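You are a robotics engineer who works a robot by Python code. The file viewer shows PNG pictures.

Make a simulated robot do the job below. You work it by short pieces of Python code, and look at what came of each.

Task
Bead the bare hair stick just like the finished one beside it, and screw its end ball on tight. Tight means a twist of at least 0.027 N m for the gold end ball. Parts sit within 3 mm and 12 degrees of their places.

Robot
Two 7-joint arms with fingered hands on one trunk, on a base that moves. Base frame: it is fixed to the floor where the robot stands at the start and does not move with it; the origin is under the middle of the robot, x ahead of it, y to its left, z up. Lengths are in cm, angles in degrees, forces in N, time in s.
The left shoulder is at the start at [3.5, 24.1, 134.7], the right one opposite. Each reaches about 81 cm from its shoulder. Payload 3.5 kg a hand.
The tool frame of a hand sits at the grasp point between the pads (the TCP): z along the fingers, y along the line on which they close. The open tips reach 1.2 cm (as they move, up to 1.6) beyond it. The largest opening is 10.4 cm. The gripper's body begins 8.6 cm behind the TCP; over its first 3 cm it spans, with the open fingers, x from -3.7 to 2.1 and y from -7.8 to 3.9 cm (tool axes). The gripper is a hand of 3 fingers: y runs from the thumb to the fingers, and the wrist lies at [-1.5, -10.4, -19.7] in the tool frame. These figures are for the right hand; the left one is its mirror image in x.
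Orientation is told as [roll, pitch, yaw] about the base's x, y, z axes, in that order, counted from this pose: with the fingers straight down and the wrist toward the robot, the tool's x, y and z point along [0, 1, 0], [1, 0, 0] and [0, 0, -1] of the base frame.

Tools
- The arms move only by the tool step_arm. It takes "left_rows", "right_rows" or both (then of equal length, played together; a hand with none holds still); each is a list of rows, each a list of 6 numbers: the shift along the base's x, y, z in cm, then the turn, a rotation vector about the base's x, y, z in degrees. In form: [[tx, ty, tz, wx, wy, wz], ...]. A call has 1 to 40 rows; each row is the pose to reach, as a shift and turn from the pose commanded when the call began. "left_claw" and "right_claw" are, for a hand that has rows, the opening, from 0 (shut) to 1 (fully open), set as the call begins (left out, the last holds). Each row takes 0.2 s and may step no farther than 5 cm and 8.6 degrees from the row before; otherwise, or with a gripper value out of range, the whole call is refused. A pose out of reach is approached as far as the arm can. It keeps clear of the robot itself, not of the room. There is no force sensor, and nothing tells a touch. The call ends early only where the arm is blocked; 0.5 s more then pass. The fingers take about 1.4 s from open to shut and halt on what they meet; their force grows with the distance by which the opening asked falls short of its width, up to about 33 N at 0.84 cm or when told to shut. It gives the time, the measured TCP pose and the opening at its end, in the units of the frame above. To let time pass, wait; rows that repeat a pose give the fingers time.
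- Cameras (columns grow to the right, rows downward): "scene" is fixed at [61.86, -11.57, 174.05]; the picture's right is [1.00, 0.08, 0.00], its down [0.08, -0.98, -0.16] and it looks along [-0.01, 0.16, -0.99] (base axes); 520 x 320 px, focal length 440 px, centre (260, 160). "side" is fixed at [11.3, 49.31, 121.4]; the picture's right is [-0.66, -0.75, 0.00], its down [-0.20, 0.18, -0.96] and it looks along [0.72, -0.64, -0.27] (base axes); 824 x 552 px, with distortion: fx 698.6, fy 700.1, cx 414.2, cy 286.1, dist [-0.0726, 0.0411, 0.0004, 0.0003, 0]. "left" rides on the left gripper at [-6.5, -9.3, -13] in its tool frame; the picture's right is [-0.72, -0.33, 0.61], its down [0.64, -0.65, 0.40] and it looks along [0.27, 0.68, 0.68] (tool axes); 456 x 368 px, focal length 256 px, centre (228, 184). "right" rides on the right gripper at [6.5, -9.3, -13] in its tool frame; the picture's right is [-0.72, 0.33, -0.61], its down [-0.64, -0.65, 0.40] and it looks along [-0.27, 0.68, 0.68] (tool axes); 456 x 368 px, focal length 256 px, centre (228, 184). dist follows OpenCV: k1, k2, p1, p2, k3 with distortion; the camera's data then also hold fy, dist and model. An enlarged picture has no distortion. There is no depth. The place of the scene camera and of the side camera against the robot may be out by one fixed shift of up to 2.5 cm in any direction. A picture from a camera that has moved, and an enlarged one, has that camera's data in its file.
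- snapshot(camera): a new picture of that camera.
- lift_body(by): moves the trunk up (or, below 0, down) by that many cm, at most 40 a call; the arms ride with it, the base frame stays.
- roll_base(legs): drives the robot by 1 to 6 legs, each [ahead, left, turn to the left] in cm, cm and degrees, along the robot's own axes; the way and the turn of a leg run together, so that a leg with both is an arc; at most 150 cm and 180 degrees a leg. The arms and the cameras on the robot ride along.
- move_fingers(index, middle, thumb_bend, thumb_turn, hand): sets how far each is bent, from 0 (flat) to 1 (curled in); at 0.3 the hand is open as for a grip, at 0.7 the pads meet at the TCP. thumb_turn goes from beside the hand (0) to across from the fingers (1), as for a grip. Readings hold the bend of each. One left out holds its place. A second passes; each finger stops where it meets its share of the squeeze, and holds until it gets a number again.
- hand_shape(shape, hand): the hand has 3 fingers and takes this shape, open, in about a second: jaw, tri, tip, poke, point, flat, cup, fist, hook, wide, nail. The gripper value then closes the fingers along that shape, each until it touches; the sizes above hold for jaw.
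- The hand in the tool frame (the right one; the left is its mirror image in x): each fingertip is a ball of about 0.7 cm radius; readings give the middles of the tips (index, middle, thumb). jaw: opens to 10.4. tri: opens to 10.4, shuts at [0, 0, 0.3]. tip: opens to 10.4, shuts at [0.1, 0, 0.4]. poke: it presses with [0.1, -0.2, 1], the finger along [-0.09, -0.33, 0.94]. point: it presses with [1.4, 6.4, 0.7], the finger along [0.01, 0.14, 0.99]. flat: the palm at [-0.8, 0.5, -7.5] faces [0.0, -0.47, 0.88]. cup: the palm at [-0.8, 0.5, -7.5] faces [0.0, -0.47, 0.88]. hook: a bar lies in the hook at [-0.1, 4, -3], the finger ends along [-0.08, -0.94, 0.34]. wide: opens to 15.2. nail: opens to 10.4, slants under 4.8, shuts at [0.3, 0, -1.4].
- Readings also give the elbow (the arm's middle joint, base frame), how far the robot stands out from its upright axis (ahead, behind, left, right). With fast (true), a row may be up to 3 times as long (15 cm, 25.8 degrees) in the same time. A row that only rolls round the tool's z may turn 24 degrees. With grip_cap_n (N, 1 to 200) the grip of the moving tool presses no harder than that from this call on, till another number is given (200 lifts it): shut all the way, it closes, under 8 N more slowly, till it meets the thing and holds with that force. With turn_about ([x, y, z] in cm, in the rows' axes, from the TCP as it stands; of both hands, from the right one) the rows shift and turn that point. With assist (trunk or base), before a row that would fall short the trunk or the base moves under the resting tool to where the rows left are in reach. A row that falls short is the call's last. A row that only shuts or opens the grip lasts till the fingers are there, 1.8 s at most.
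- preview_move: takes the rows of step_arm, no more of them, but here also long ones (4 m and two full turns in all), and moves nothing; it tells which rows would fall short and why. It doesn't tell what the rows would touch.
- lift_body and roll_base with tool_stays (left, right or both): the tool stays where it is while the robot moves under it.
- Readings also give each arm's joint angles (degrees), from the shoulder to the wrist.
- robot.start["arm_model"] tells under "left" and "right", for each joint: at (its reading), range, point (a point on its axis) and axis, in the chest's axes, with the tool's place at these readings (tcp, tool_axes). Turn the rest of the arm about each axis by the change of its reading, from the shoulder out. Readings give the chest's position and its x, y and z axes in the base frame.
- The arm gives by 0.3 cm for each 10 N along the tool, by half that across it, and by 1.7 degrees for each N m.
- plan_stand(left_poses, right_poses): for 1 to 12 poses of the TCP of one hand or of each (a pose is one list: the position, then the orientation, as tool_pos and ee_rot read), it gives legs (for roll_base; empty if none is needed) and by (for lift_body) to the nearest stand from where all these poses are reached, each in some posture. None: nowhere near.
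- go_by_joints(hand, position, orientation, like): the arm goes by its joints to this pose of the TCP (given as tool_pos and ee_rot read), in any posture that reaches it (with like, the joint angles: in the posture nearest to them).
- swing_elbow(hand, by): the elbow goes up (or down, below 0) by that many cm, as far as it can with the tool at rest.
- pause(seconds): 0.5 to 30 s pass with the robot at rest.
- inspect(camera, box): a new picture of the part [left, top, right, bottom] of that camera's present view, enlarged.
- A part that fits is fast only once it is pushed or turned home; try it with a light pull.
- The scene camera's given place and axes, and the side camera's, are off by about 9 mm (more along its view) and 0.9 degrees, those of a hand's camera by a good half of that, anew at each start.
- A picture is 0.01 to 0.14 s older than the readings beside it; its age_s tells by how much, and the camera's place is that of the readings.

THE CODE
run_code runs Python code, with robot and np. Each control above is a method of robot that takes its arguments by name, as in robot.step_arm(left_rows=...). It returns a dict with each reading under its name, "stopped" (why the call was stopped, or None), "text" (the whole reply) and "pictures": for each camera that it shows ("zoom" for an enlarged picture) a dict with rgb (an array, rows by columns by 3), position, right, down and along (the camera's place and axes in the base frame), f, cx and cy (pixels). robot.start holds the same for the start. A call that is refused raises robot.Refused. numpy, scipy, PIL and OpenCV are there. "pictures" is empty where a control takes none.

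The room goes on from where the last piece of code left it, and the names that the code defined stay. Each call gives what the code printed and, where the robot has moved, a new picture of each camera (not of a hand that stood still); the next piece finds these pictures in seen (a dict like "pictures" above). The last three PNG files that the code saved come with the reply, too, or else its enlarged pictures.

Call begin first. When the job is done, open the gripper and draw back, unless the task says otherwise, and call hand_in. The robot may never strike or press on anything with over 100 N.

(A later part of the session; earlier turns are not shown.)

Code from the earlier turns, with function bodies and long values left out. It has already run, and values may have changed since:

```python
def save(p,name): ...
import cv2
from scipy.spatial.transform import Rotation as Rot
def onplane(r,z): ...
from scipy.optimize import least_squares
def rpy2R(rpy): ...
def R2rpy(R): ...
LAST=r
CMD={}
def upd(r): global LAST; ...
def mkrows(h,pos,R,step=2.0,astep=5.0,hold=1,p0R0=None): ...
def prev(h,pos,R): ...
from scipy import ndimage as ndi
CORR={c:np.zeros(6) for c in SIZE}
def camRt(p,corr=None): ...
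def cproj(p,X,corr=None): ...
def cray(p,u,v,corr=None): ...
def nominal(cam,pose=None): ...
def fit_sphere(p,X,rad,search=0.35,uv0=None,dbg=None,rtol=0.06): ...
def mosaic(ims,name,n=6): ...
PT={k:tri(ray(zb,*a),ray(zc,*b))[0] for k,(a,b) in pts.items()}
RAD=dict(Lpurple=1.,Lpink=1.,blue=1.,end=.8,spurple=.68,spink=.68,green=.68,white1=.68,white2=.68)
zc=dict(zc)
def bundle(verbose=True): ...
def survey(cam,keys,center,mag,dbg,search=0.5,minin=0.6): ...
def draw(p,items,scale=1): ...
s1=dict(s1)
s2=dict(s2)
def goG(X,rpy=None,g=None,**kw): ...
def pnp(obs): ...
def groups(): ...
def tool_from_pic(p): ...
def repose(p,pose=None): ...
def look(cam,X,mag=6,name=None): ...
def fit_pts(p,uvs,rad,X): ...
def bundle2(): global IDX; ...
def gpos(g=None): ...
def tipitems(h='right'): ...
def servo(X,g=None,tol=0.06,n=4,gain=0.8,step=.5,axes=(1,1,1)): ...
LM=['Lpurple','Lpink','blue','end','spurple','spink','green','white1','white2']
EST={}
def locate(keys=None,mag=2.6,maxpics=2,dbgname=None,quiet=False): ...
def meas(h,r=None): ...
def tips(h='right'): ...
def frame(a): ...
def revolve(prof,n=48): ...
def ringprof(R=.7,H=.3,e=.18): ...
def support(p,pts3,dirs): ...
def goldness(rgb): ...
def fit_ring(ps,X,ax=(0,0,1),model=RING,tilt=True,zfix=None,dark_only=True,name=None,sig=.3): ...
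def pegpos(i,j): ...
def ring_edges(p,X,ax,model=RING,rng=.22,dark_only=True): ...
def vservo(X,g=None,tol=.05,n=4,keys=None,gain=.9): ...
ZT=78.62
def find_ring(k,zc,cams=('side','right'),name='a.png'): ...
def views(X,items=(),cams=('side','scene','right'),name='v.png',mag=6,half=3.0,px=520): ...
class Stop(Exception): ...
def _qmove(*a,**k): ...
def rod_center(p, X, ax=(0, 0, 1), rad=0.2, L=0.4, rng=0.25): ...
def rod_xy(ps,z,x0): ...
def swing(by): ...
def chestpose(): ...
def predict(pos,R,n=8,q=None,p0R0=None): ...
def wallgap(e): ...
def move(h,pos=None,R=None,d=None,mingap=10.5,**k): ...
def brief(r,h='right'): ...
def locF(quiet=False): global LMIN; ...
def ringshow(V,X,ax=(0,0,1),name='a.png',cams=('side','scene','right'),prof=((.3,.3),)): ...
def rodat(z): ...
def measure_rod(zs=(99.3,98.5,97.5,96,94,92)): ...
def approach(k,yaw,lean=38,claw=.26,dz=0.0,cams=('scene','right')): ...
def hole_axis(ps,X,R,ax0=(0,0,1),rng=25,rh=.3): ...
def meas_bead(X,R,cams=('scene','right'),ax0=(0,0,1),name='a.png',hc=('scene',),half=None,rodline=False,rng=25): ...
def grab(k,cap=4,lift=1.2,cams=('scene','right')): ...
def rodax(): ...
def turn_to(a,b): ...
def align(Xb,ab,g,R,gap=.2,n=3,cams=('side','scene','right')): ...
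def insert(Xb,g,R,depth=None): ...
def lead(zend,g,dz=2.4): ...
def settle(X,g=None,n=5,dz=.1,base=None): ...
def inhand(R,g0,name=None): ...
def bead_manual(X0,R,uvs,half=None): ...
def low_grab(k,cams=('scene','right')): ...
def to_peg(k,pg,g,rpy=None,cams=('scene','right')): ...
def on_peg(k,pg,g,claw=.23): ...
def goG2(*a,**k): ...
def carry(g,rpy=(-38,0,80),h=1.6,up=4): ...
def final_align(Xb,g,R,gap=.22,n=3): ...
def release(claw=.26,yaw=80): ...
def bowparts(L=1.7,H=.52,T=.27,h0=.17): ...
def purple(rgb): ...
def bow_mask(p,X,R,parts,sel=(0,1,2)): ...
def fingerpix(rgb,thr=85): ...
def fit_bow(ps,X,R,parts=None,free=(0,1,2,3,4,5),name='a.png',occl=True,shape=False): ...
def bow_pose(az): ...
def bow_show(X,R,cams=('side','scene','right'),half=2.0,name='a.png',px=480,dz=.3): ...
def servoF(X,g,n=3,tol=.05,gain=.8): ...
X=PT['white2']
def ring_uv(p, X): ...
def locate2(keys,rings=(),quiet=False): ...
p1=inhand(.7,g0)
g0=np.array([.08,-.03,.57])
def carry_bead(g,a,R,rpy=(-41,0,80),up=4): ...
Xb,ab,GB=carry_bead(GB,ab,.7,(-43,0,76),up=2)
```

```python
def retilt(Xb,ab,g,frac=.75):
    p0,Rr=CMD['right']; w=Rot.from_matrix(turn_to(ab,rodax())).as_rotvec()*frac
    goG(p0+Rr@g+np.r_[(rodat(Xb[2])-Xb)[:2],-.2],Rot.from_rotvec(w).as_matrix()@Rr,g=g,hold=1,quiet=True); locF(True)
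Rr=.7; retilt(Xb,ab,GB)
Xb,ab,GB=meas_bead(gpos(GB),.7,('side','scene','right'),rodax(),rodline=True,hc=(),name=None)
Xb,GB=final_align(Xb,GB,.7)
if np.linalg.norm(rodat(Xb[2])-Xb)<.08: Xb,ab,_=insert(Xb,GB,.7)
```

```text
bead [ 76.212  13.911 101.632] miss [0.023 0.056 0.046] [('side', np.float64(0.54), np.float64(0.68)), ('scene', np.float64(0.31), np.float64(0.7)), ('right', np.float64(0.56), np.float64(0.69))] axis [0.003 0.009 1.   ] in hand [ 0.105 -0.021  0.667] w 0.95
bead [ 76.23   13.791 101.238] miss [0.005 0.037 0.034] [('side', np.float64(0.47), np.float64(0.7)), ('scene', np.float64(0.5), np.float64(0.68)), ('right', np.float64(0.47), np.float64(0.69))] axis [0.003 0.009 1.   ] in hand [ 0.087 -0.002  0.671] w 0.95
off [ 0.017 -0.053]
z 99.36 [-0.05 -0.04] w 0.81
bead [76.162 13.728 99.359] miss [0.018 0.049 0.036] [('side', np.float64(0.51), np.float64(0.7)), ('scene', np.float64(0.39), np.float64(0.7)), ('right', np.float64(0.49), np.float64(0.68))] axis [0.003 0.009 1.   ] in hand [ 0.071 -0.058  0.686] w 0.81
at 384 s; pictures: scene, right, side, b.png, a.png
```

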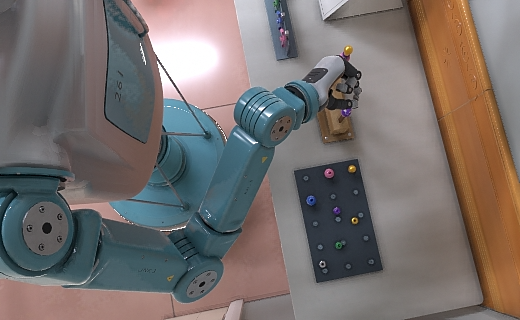

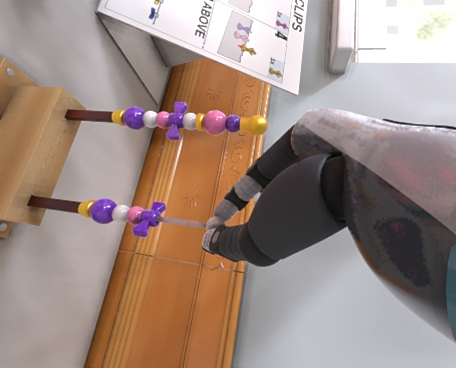

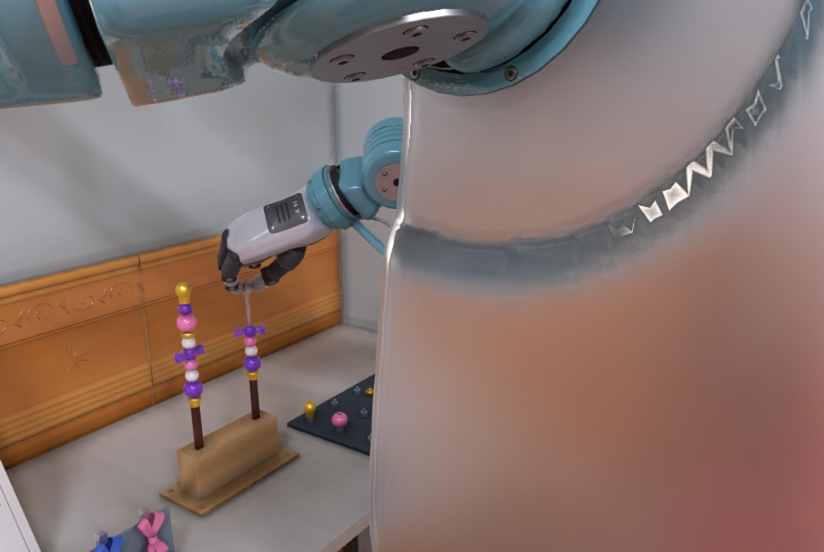

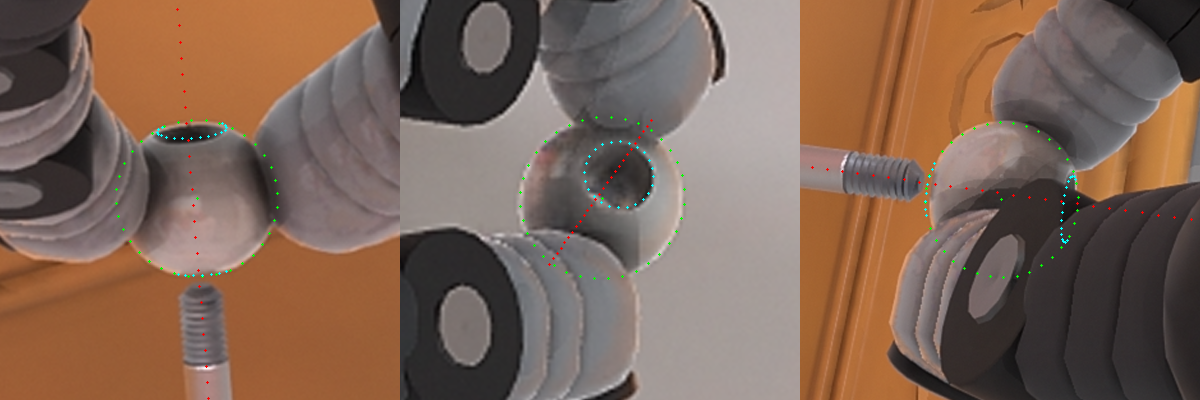

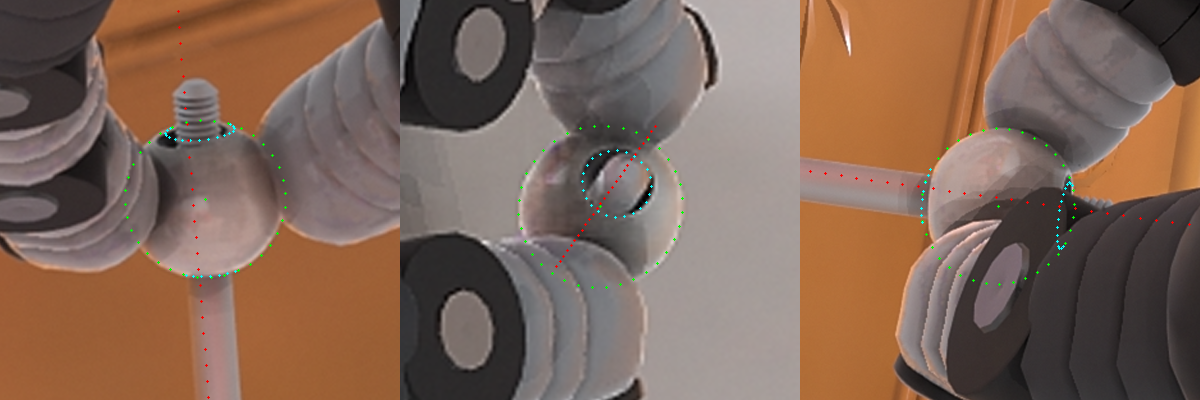

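```python
lead(96.2,GB)
r=release(claw=.25,yaw=76)
p=look('side',[75.5,17,94],5,'c.png')
r=goG2((76,-3,92),(-38,0,40),claw=.22,hold=0)
V=approach('spurple',8,claw=.22,dz=.42); brief(LAST)
```

```text
z 96.97 [-0.11  0.01]; z 96.16 [ 0.05 -0.07]; err [-0.06  0.11 -0.18] 0.3 t 391.6 right [71.71, 5.3, 99.72] [-45.7, -5.4, 76.1] w 2.36 q [18, 33, -38, 136, 10, -67, -25] gap 13
err [-0.03  0.02 -0.21] 0.4 t 393.5 right [75.93, -2.7, 92.09] [-37.6, 0.1, 40.1] w 2.09 q [15, 21, -32, 120, -10, -79, -8] gap 19
vservo 1 rest [-0.003 -0.008  0.071] est-cmd [-0.02 -0.07 -0.1 ]
vservo 3 rest [ 0.046 -0.002  0.049] est-cmd [ 0.02 -0.07 -0.05]
t 399.8 right [77.07, -4.92, 80.03] [-38.0, -0.2, 7.9] w 2.09 q [20, 11, -39, 86, -32, -80, 28] gap 24
at 400 s; pictures: scene, right, side, c.png, b.png
```

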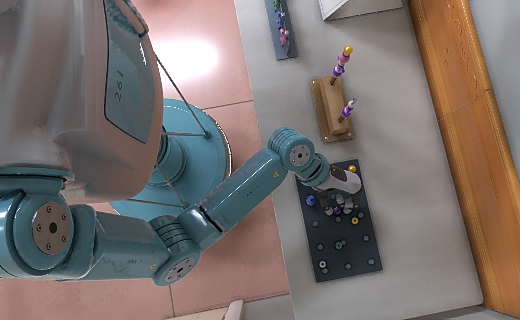

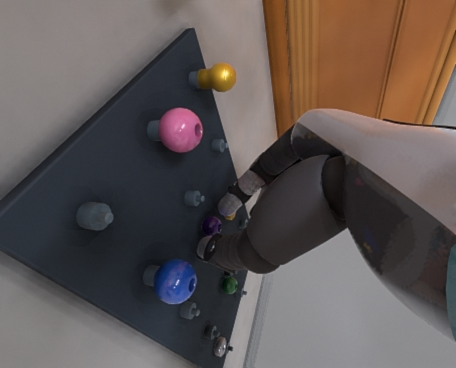

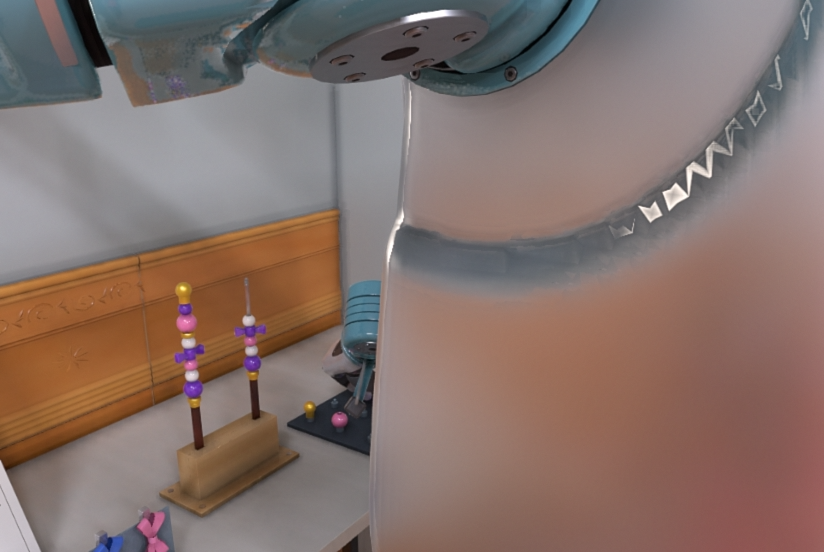

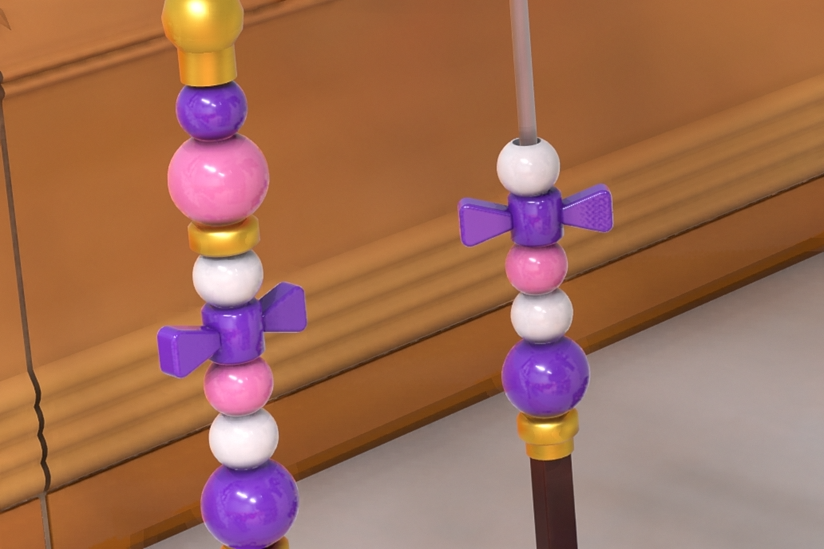

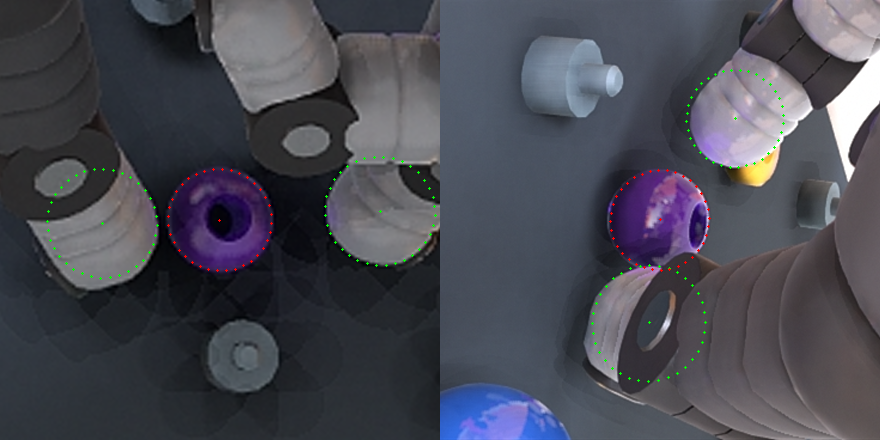

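```python
Xb,ab,GB=low_grab('spurple')
pg=np.r_[72.47,-8.17,ZT]
GB=to_peg('spurple',pg,GB)
if np.linalg.norm((gpos(GB)-pg)[:2])<.08: on_peg('spurple',pg,GB)
```

```text
G-X [-0.05 -0.02  0.26] over tray 0.87
bead [76.974 -5.284 80.917] miss [0.021 0.021] [('scene', np.float64(0.54), np.float64(0.68)), ('right', np.float64(0.6), np.float64(0.67))] axis [-0.292  0.018  0.956] in hand [ 0.193 -0.16   0.703] w 0.46
bead [72.44  -8.347 80.844] miss [0.021 0.021] [('scene', np.float64(0.6), np.float64(0.68)), ('right', np.float64(0.49), np.float64(0.68))] axis [0. 0. 1.] in hand [ 0.197 -0.179  0.703] w 0.46
vservo 3 rest [-0.001 -0.029  0.012] est-cmd [ 0.03 -0.14 -0.04]
[-0.026 -0.039  1.196]
bead [72.434 -8.185 79.816] miss [0.002 0.002] [('scene', np.float64(0.79), np.float64(0.7)), ('right', np.float64(0.64), np.float64(0.7))] axis [0. 0. 1.] in hand [ 0.225 -0.188  0.685] w 2.51
[-0.036 -0.015  1.196]
at 409 s; pictures: scene, right, side, a.png, b.png
```

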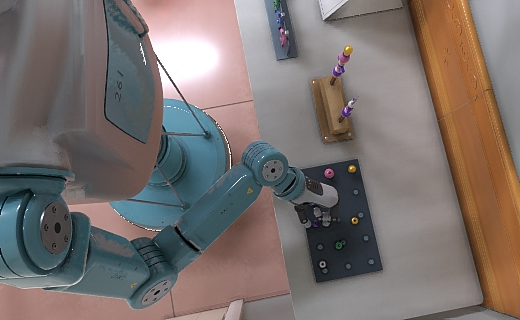

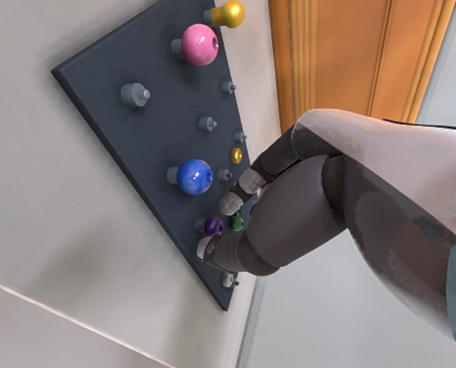

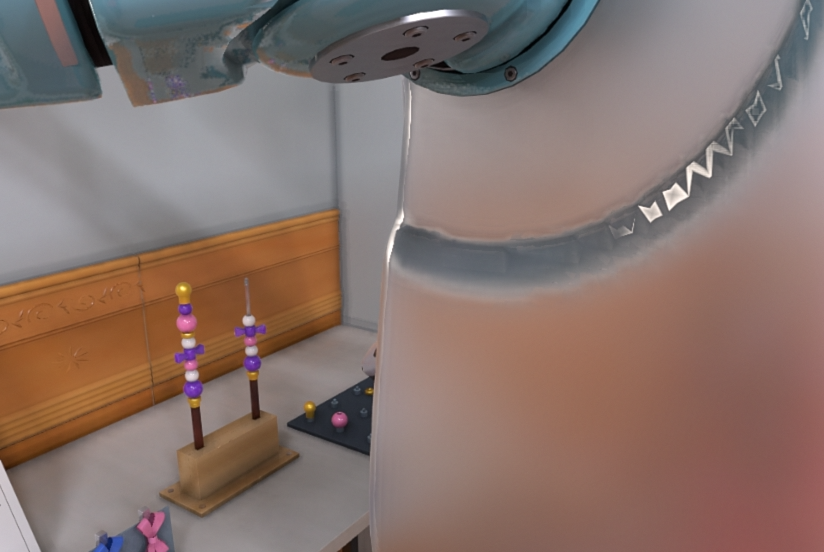

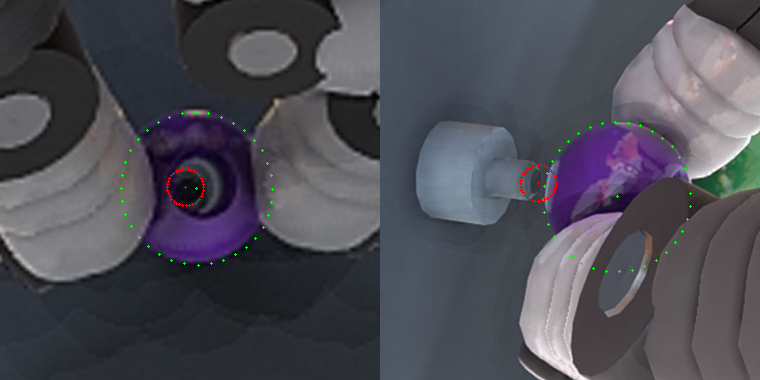

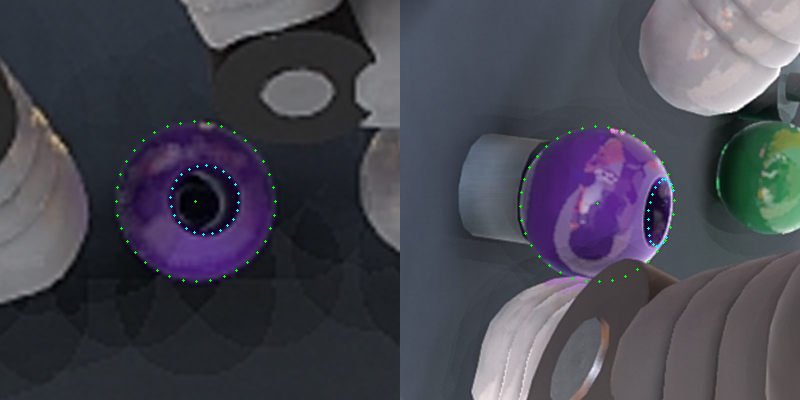

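```python
LM.append('spurple')
move('right',d=(0,0,3),step=1,hold=0,quiet=True)
goG2((76,-6,89),(-20,0,0),hold=0,quiet=True)
pg2=np.r_[pegpos(2,2),ZT]
VV=views(pg2+[0,0,.8],[(pg2+[0,0,1.08],.17),(pg2+[0,0,.6],.45)],cams=('scene','right'),half=1.5,px=360,name='c.png')
goG2(PT['gold2']+[0,0,8],(0,0,-28),hold=1)
r=upd(robot.hand_shape(shape='nail',hand='right'))
r=move('right',d=(0,0,0),claw=0.21,hold=3)
GN=np.array([0.3,-0.12,-1.42]); X=PT['gold2']
r=goG(np.r_[X[:2],ZT+2.2],g=GN,step=1,hold=2); locate()
vservo(np.r_[X[:2],ZT+1.4],GN,n=2)
V=views(gpos(GN)-[0,0,.6],tipitems()+[(X,.7)],cams=('right',),half=4.5,px=560,name='b.png')
```

```text
err [ 0.01 -0.12 -0.13] 0.2 t 413.2 right [81.09, -7.19, 87.17] [0.2, -0.1, -27.9] w 2.51 q [23, 12, -17, 97, -13, -88, 51] gap 23
err [ 0.01 -0.13 -0.12] 0.2 t 416.9 right [81.09, -7.2, 87.18] [0.1, -0.1, -27.8] w 2.12 q [23, 12, -18, 97, -13, -88, 51] gap 23
err [-0.06 -0.2  -0.1 ] 0.2 t 419.0 right [80.85, -7.52, 79.3] [0.1, -0.1, -27.8] w 2.13 q [21, 13, -22, 85, -13, -75, 59] gap 22
locate: nothing
locate: nothing
locate: nothing
vservo 2 rest [-0.125  0.091 -0.14 ] est-cmd [-0.03 -0.09 -0.17]
at 421 s; pictures: scene, right, side, c.png, b.png
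```

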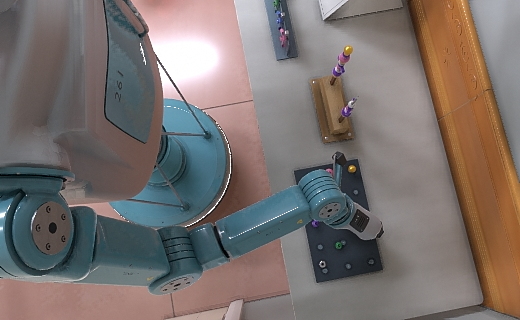

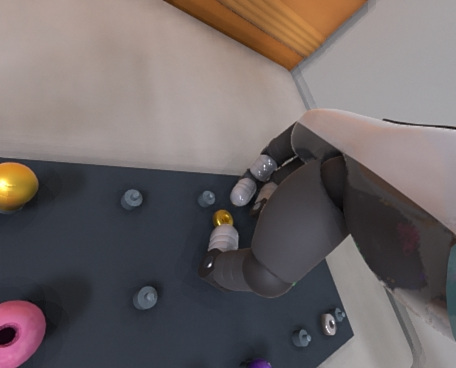

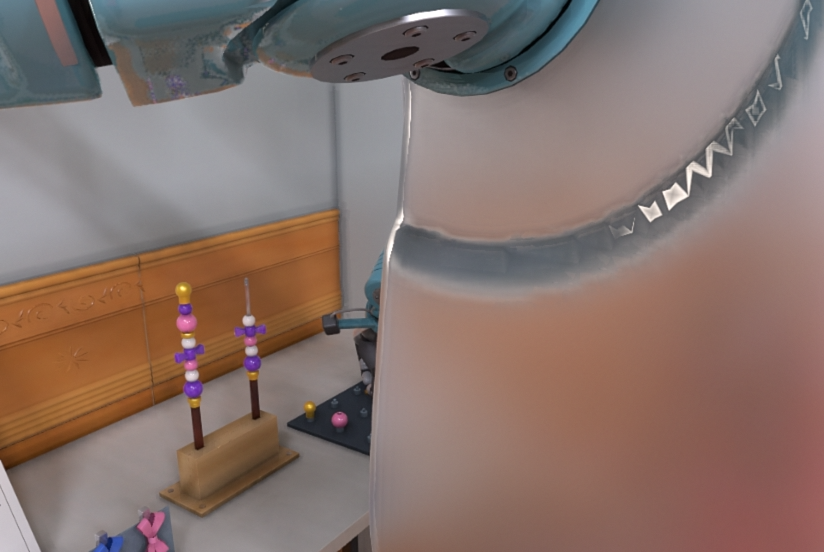

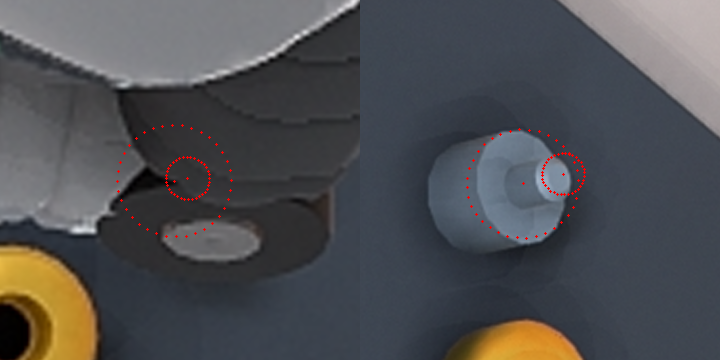

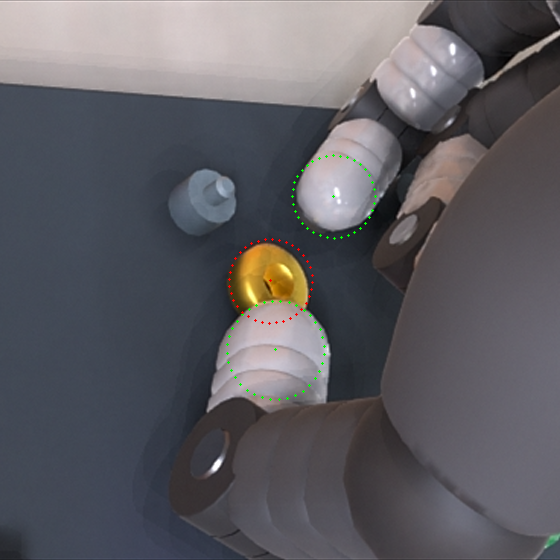

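```python
PEGB=revolve([(.445,0),(.445,.6)],32); PEGP=revolve([(.175,.6),(.175,1.0),(.12,1.08)],24); PEGT=revolve([(.445,.6)],32)
def contour(uv,n=48):
    hull=cv2.convexHull(uv.astype('f4'))[:,0]; hull=np.r_[hull,hull[:1]]
    s=np.r_[0,np.cumsum(np.linalg.norm(np.diff(hull,axis=0),axis=1))]; ss=np.linspace(0,s[-1],n+1)[:-1]
    f=lambda t:np.c_[np.interp(t%s[-1],s,hull[:,0]),np.interp(t%s[-1],s,hull[:,1])]
    C=f(ss); T=f(ss+s[-1]/60)-f(ss-s[-1]/60); N=np.c_[T[:,1],-T[:,0]]; return C,N/np.linalg.norm(N,axis=1)[:,None]
def peg_uv(p,B,rng=.35,dbg=None):
    sc=p['f']/np.linalg.norm(B-p['position']); L=cv2.GaussianBlur(np.sqrt(p['rgb'].astype('f4').mean(2)),(0,0),max(.9,sc*.02))
    gx=cv2.Sobel(L,cv2.CV_32F,1,0)/8*sc; gy=cv2.Sobel(L,cv2.CV_32F,0,1)/8*sc
    cs=[contour(cproj(p,B+m),n) for m,n in((PEGB,48),(PEGT,36),(PEGP,24))]; C=np.concatenate([c for c,n in cs]); N=np.concatenate([n for c,n in cs])
    c=np.zeros(2)
    for r_,st in((rng,.02),(.03,.004)):
        g=np.arange(-r_,r_+1e-6,st)*sc; O=np.stack(np.meshgrid(g,g),-1).reshape(-1,2)+c; Q=C[None]+O[:,None]-.5
        v=np.abs(ndi.map_coordinates(gx,[Q[...,1],Q[...,0]],order=1)*N[:,0]+ndi.map_coordinates(gy,[Q[...,1],Q[...,0]],order=1)*N[:,1])
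        S=np.sqrt(v+.5).mean(1); c=O[S.argmax()]
    if dbg is not None:
        im=p['rgb'].copy()
        for u,v_ in C+c: cv2.circle(im,(int(u),int(v_)),0,(255,0,0),-1)
        u,v_=(cproj(p,B+[0,0,.5])+c).astype(int); w=int(sc*1.0); im=np.pad(im,((w,w),(w,w),(0,0)))[v_:v_+2*w,u:u+2*w]; dbg.append(cv2.resize(im,(160,160)))
    return cproj(p,B+[0,0,.5])+c,S.max()
dbg=[]
for i,j in[(1,1),(1,2),(2,1),(2,2),(3,0),(3,2),(4,0),(4,1),(4,2)]:
    B=np.r_[pegpos(i,j),ZT]; p=s1 if i==1 or(i,j)==(2,2) else s2
    if (i,j)==(2,1): p=zc
    uv,S=peg_uv(p,B,.2,dbg); X=onplane(cray(p,*uv),ZT+.5); PT['peg%d%d'%(i,j)]=X; print(i,j,(X-B)[:2].round(3),round(S,2))
PT['peg00']=np.r_[pegpos(0,0),ZT+.5]
def locate3(keys,quiet=False,dbg=None):
    EST.pop('t',None); obs=[]
    for k in keys:
        p=look('right',PT[k],6)
        if p is None: continue
        if k.startswith('peg'): uv,S=peg_uv(p,PT[k]-[0,0,.5],dbg=dbg); f=dict(uv=uv,inl=1)
        elif k.startswith('gold'): uv=ring_uv(p,PT[k]); f=None if uv is None else dict(uv=uv,inl=1)
        else: f=fit_sphere(p,PT[k],RAD[k],search=.35,rtol=.02)
        if f and f['inl']>.42: obs.append((k,p,f))
    tp,TR_=meas('right'); R0_,t0_=camRt(obs[0][1],CORR['right'])
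    def res(x):
        dR=Rot.from_rotvec(x[3:],degrees=True).as_matrix(); Rm=dR@R0_; t=tp+x[:3]+dR@(t0_-tp); e=[]
        for k,p,f in obs:
            xx=(PT[k]-t)@Rm; d=np.array([(f['uv'][0]-p['cx'])/p['f'],(f['uv'][1]-p['cy'])/p['f'],1]); d/=np.linalg.norm(d)
            e.append((xx-d*np.linalg.norm(xx))/0.015)
        return np.concatenate(e+[x[:3]/0.12,x[3:]/0.1])
    s=least_squares(res,np.zeros(6),loss='soft_l1',f_scale=2)
    EST['pose']=(tp+s.x[:3],Rot.from_rotvec(s.x[3:],degrees=True).as_matrix()@TR_); EST['t']=LAST['t']
    if not quiet: print('locate',[o[0] for o in obs],'d',s.x.round(2),'rms',(np.sqrt(np.mean(s.fun[:-6]**2))*.015).round(3),'est-cmd',(EST['pose'][0]-CMD['right'][0]).round(2))
K2=['peg11','peg12','peg22','peg30']
locate3(K2,dbg=dbg); mosaic(dbg,'a.png',7); X=PT['gold2']; print(gpos(GN)-[*X[:2],ZT])
```

```text
1 1 [0.025 0.027] 4.56
1 2 [0.032 0.031] 4.57
2 1 [0.028 0.046] 3.41
2 2 [0.025 0.019] 4.46
3 0 [0.017 0.007] 4.42
3 2 [0.017 0.011] 4.16
4 0 [0.01  0.002] 4.63
4 1 [0.017 0.003] 4.4
4 2 [-0.017  0.008] 4.16
locate ['peg11', 'peg12', 'peg22', 'peg30'] d [ 0.09  0.04  0.07 -0.1   0.06  0.11] rms 0.012 est-cmd [ 0.06 -0.05 -0.1 ]
[-0.035  0.131  1.331]
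at 421 s; pictures: a.png
```

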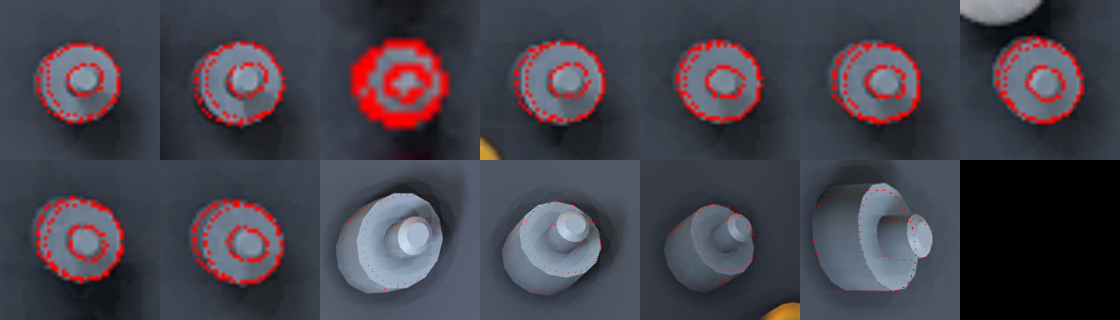

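```python
def vs(X,g,loc,n=3,tol=.05,gain=.8):
    for i in range(n+1):
        if EST.get('t')!=LAST['t']: loc()
        e=np.array(X)-gpos(g)
        if np.linalg.norm(e)<tol or i==n: break
        _qmove(e*gain,hold=1)
    print('vs',i,'rest',(-e).round(3),'est-cmd',(meas('right')[0]-CMD['right'][0]).round(2))
loc2=lambda:locate3(K2,quiet=True)
vs(np.r_[X[:2],ZT+1.0],GN,loc2,n=2)
_qmove(np.r_[(X-gpos(GN))[:2]*.5,ZT+.68-gpos(GN)[2]]); loc2(); print(gpos(GN)-[*X[:2],ZT],(meas('right')[0]-CMD['right'][0]).round(2))
_qmove(np.r_[(X-gpos(GN))[:2]*.7,-.1]); loc2(); print(gpos(GN)-[*X[:2],ZT],(meas('right')[0]-CMD['right'][0]).round(2))
V=views(gpos(GN)-[0,0,.3],tipitems()+[(X,.7)],cams=('right',),half=3,px=400,name='b.png')
if np.linalg.norm((gpos(GN)-X)[:2])<.12 and gpos(GN)[2]-ZT<.76:
    r=move('right',d=(0,0,0),claw=0,cap=5,hold=1)
    r=move('right',d=(0,0,1.7),step=.8,hold=1); loc2()
    Xs=gpos([.32,-.17,-.88])
    V=views(Xs,[],cams=('right',),half=2.2,px=400,name=None)
    Xs,ax=fit_ring([V['right_']],Xs,name='a.png',sig=.04)
    tp,TR_=meas('right'); GS=TR_.T@(Xs-tp); print('in hand',GS)
```

```text
vs 2 rest [-0.008 -0.052  0.008] est-cmd [ 0.03 -0.02 -0.04]
[-0.025 -0.059  0.803] [ 0.02 -0.05  0.09]
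[ 0.089 -0.08   0.708] [ 0.12 -0.12  0.09]
at 423 s; pictures: scene, right, side, b.png
```

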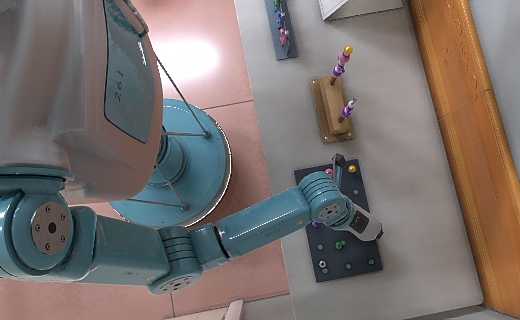

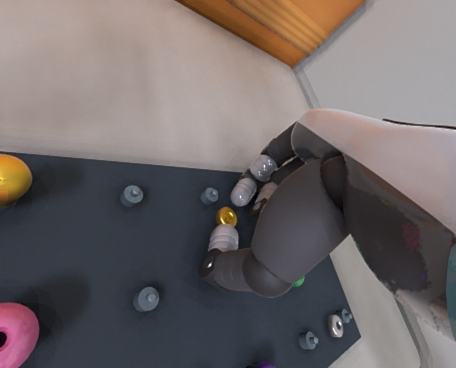

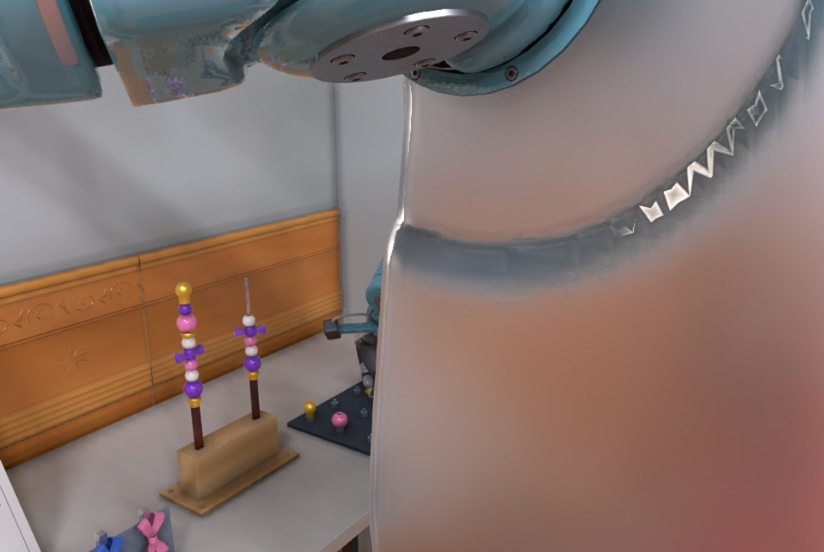

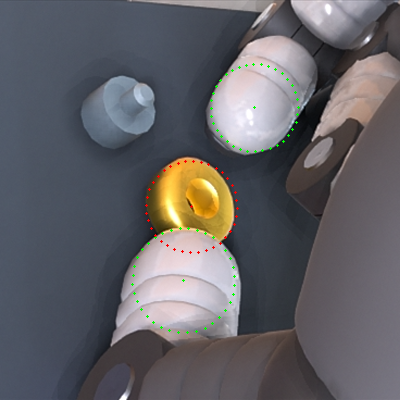

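```python
_qmove(np.array([-.05,.05,-.06]),hold=1); loc2(); print(gpos(GN)-[*X[:2],ZT],(meas('right')[0]-CMD['right'][0]).round(2))
r=move('right',d=(0,0,0),claw=0,cap=5,hold=1)
r=move('right',d=(0,0,1.85),step=.8,hold=1); loc2()
Xs=gpos([.32,-.17,-.88])
V=views(Xs,[],cams=('right',),half=2.2,px=400,name=None)
Xs,ax=fit_ring([V['right_']],Xs,name='a.png',sig=.04)
tp,TR_=meas('right'); GS=TR_.T@(Xs-tp); print('in hand',GS,Xs[2]-ZT)
```

```text
[ 0.046 -0.06   0.7  ] [ 0.12 -0.15  0.14]
err [ 0.16 -0.16  0.11] 0.4 t 424.4 right [81.0, -7.4, 77.87] [0.3, -0.2, -27.9] w 1.14 q [21, 13, -22, 82, -14, -72, 60] gap 22
err [ 0.04 -0.14 -0.14] 0.4 t 425.5 right [80.88, -7.38, 79.47] [0.2, 0.0, -27.7] w 0.75 q [21, 13, -22, 85, -13, -75, 59] gap 22
ring [80.946 -6.639 80.401] axis [-0.028 -0.054  0.998] n [28] med 0.003
in hand [ 0.59  -0.284 -0.885] 1.780676403234736
at 426 s; pictures: scene, right, side, a.png
```

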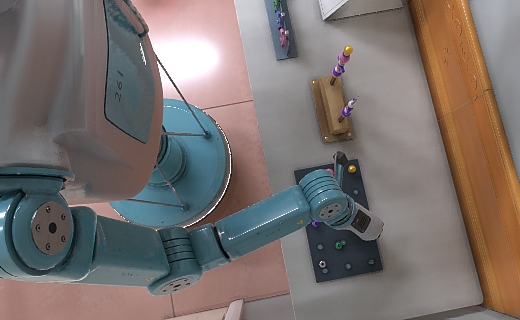

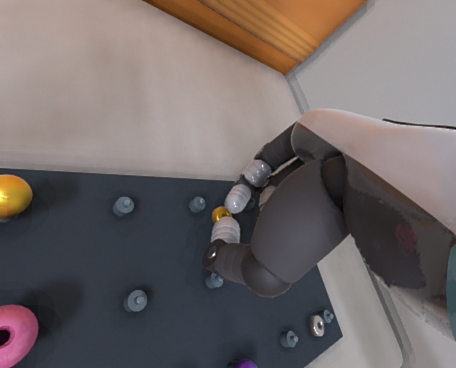

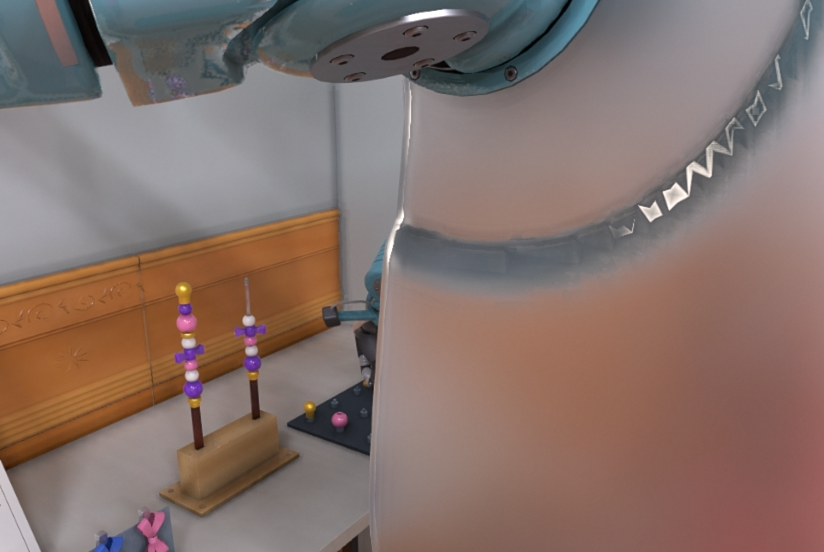

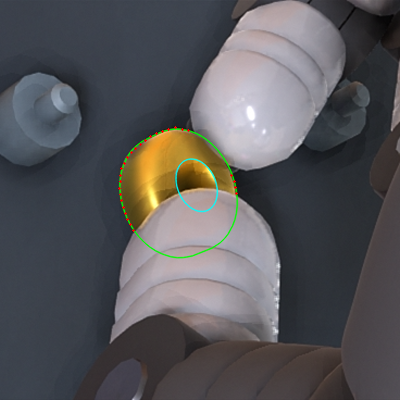

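```python
pg=np.r_[PT['peg12'][:2]-[.015,.015],ZT]; GS=np.array([.55,-.23,-.82])
goG(pg+[0,0,1.85],(0,0,8),g=GS,step=1.5,astep=7,hold=1)
K3=['end','Lpink','peg11','blue']
loc3=lambda q=True:locate3(K3,quiet=q)
loc3(False)
V=views(gpos(GS)-[0,0,.5],[],cams=('side','right'),half=2.0,px=460,name=None)
Xs,ax=fit_ring([V['side_'],V['right_']],gpos(GS),name='a.png')
tp,TR_=meas('right'); GS=TR_.T@(Xs-tp); print('in hand',GS,Xs-pg)
```

```text
err [-0.18 -0.01 -0.05] 0.6 t 427.1 right [81.08, -1.37, 79.6] [-0.1, -0.3, 8.5] w 0.74 q [25, 21, -32, 86, 8, -60, 32] gap 19
locate ['end', 'Lpink', 'peg11'] d [ 0.09  0.05 -0.03  0.04 -0.02 -0.04] rms 0.009 est-cmd [-0.09  0.05 -0.08]
ring [80.834 -0.789 80.388] axis [ 0.008 -0.069  0.998] n [24, 27] med 0.002
in hand [ 0.57  -0.247 -0.818] [-0.119  0.06   1.768]
at 427 s; pictures: scene, right, side, a.png
```

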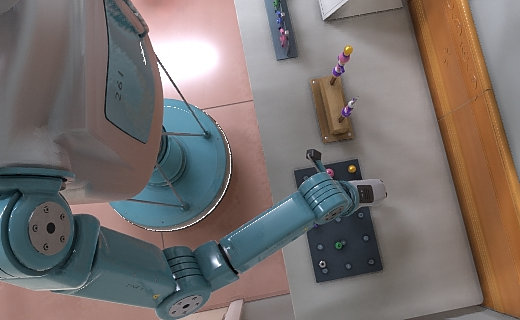

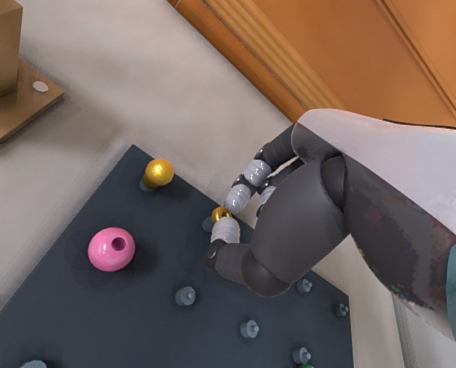

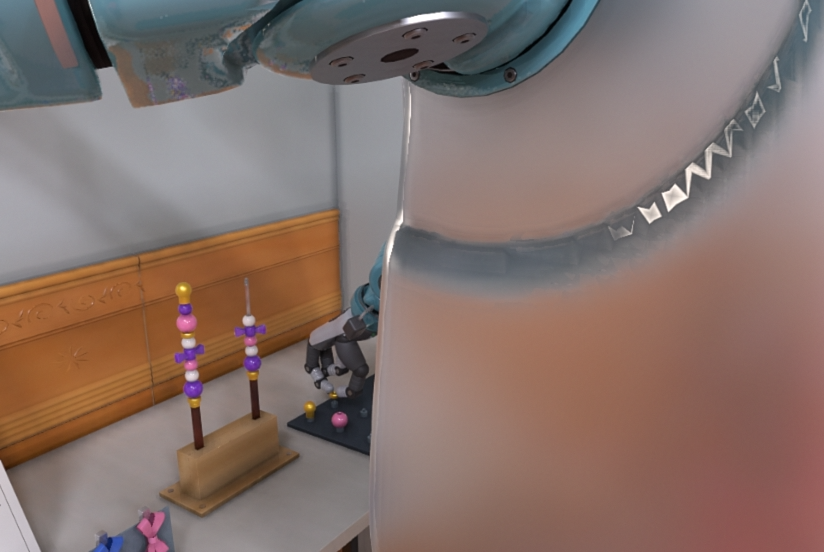

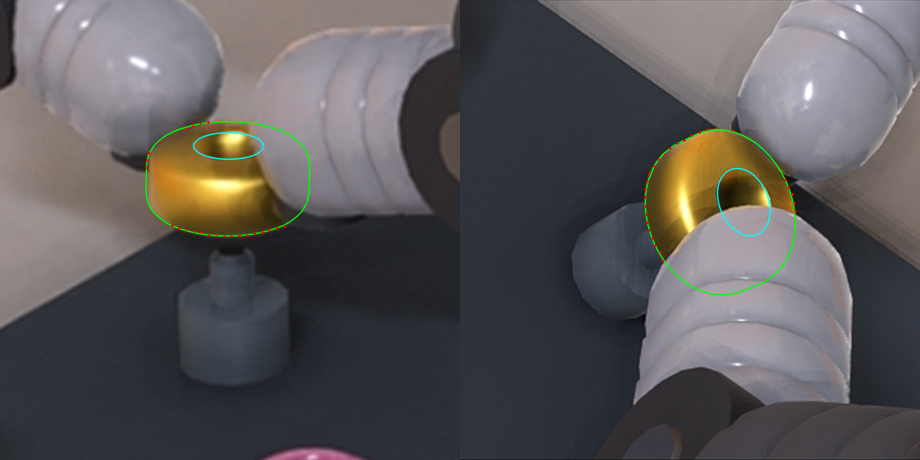

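```python
_qmove(np.array([.10,-.065,-.25]),hold=1); loc3(); e=gpos(GS)-pg; print(e)
if np.linalg.norm(e[:2]-[0,-.015])>.06:
    _qmove(np.r_[-(e[:2]-[0,-.015])*.8,0],hold=1); loc3(); e=gpos(GS)-pg; print(e)
assert np.linalg.norm(e[:2])<.09
_qmove(np.r_[-e[:2]*.4,.95-e[2]],step=.3,hold=1); loc3(); print(gpos(GS)-pg)
V=views(pg+[0,0,.9],[],cams=('side','right'),half=2.0,px=380,name='b.png')
r=move('right',d=(0,0,0),claw=0.19,hold=2)
r=move('right',d=(0,0,7),step=1.2); loc3()
V=views(pg+[0,0,.9],[],cams=('side','right'),half=1.8,px=380,name=None)
X,a=fit_ring([V['side_'],V['right_']],pg+[0,0,.9],name='a.png'); PT['gold2']=X
```

```text
[ 0.047 -0.066  1.459]
[ 0.046 -0.06   1.469]
[0.043 0.031 1.017]
err [ 0.01 -0.07  0.08] 0.3 t 430.4 right [81.31, -1.43, 78.96] [-0.2, -0.2, 8.2] w 2.01 q [25, 20, -32, 84, 8, -59, 32] gap 19
err [ 0.04 -0.03 -0.09] 0.4 t 432.0 right [81.34, -1.39, 85.79] [-0.2, -0.3, 8.2] w 2.01 q [27, 22, -30, 96, 12, -71, 31] gap 18
ring [80.904 -0.852 79.547] axis [-0.065  0.011  0.998] n [46, 60] med 0.009
at 432 s; pictures: scene, right, side, b.png, a.png
```

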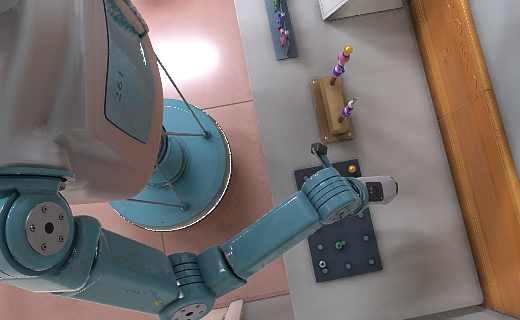

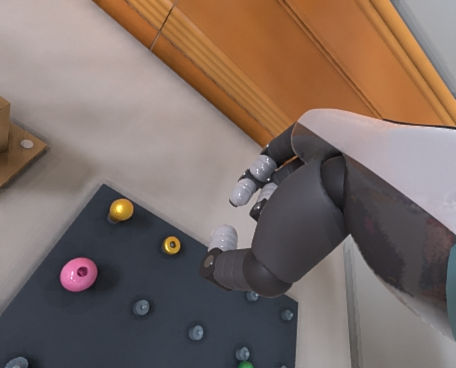

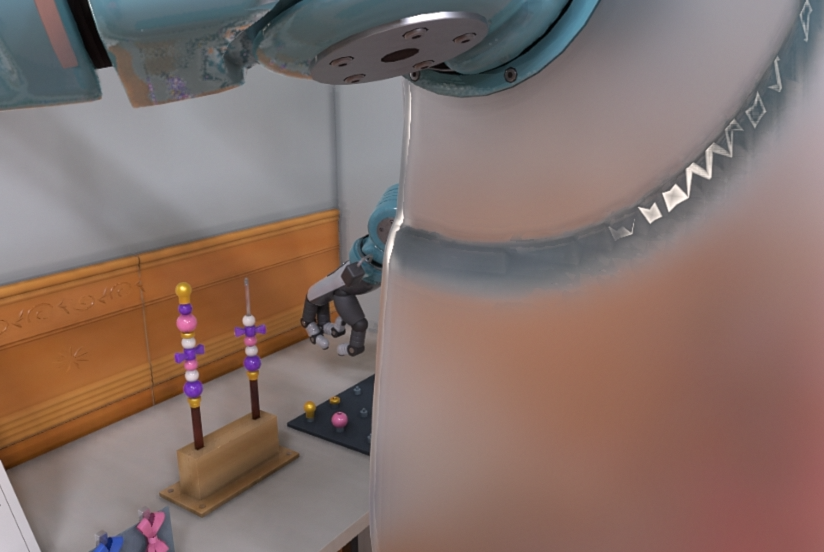

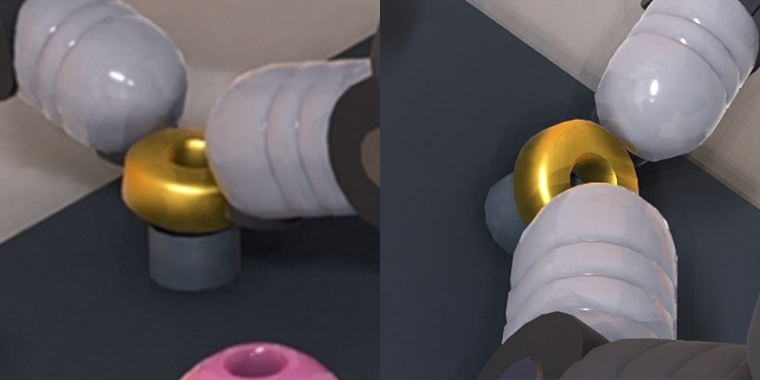

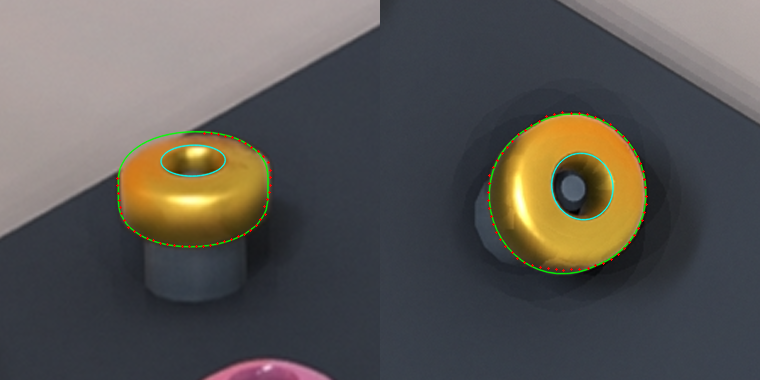

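```python
PT['gold2']=np.array([80.92,-.86,79.52]); X=PT['gold2']
move('right',d=(0,0,2),hold=0,quiet=True)
r=upd(robot.hand_shape(shape='tip',hand='right'))
r=move('right',d=(0,0,0),claw=0.23,hold=2,quiet=True)
goG2(X+[0,-1,6],(-38,0,45),hold=1)
measure_rod(zs=(99.3,98.8,98.3,97.8))
G=np.array([0,-.1,.38])
goG(X+[0,0,1.6],step=1,hold=1,quiet=True)
K4=['Lpink','end','blue','peg11','peg22','peg21']
loc4=lambda q=True:locate3(['Lpink','blue','peg11','peg21'],quiet=q)
loc4(False)
vs(X+[0,0,.5],G,loc4,n=1); vs(X+[0,0,.03],G,loc4,n=3,gain=.7)
V=views(X,tipitems()+[(X,.7)],cams=('scene','right'),half=2.8,px=420,name='b.png')
```

```text
err [ 0.13 -0.12 -0.12] 0.3 t 438.8 right [80.99, -1.71, 85.7] [-38.1, 0.0, 45.3] w 2.52 q [29, 30, -50, 101, -4, -63, 7] gap 14
rod tip [ 76.271  13.639 100.42 ] slope [ 0.006 -0.001] res [0. 0. 0. 0. 0. 0.]
locate ['Lpink', 'blue', 'peg11', 'peg21'] d [ 0.1   0.05  0.04  0.02 -0.06  0.21] rms 0.02 est-cmd [ 0.03 -0.05 -0.06]
vs 1 rest [0.032 0.003 0.18 ] est-cmd [ 0.06 -0.03 -0.09]
vs 3 rest [ 0.025 -0.017  0.02 ] est-cmd [ 0.05  0.   -0.09]
at 443 s; pictures: scene, right, side, b.png
```

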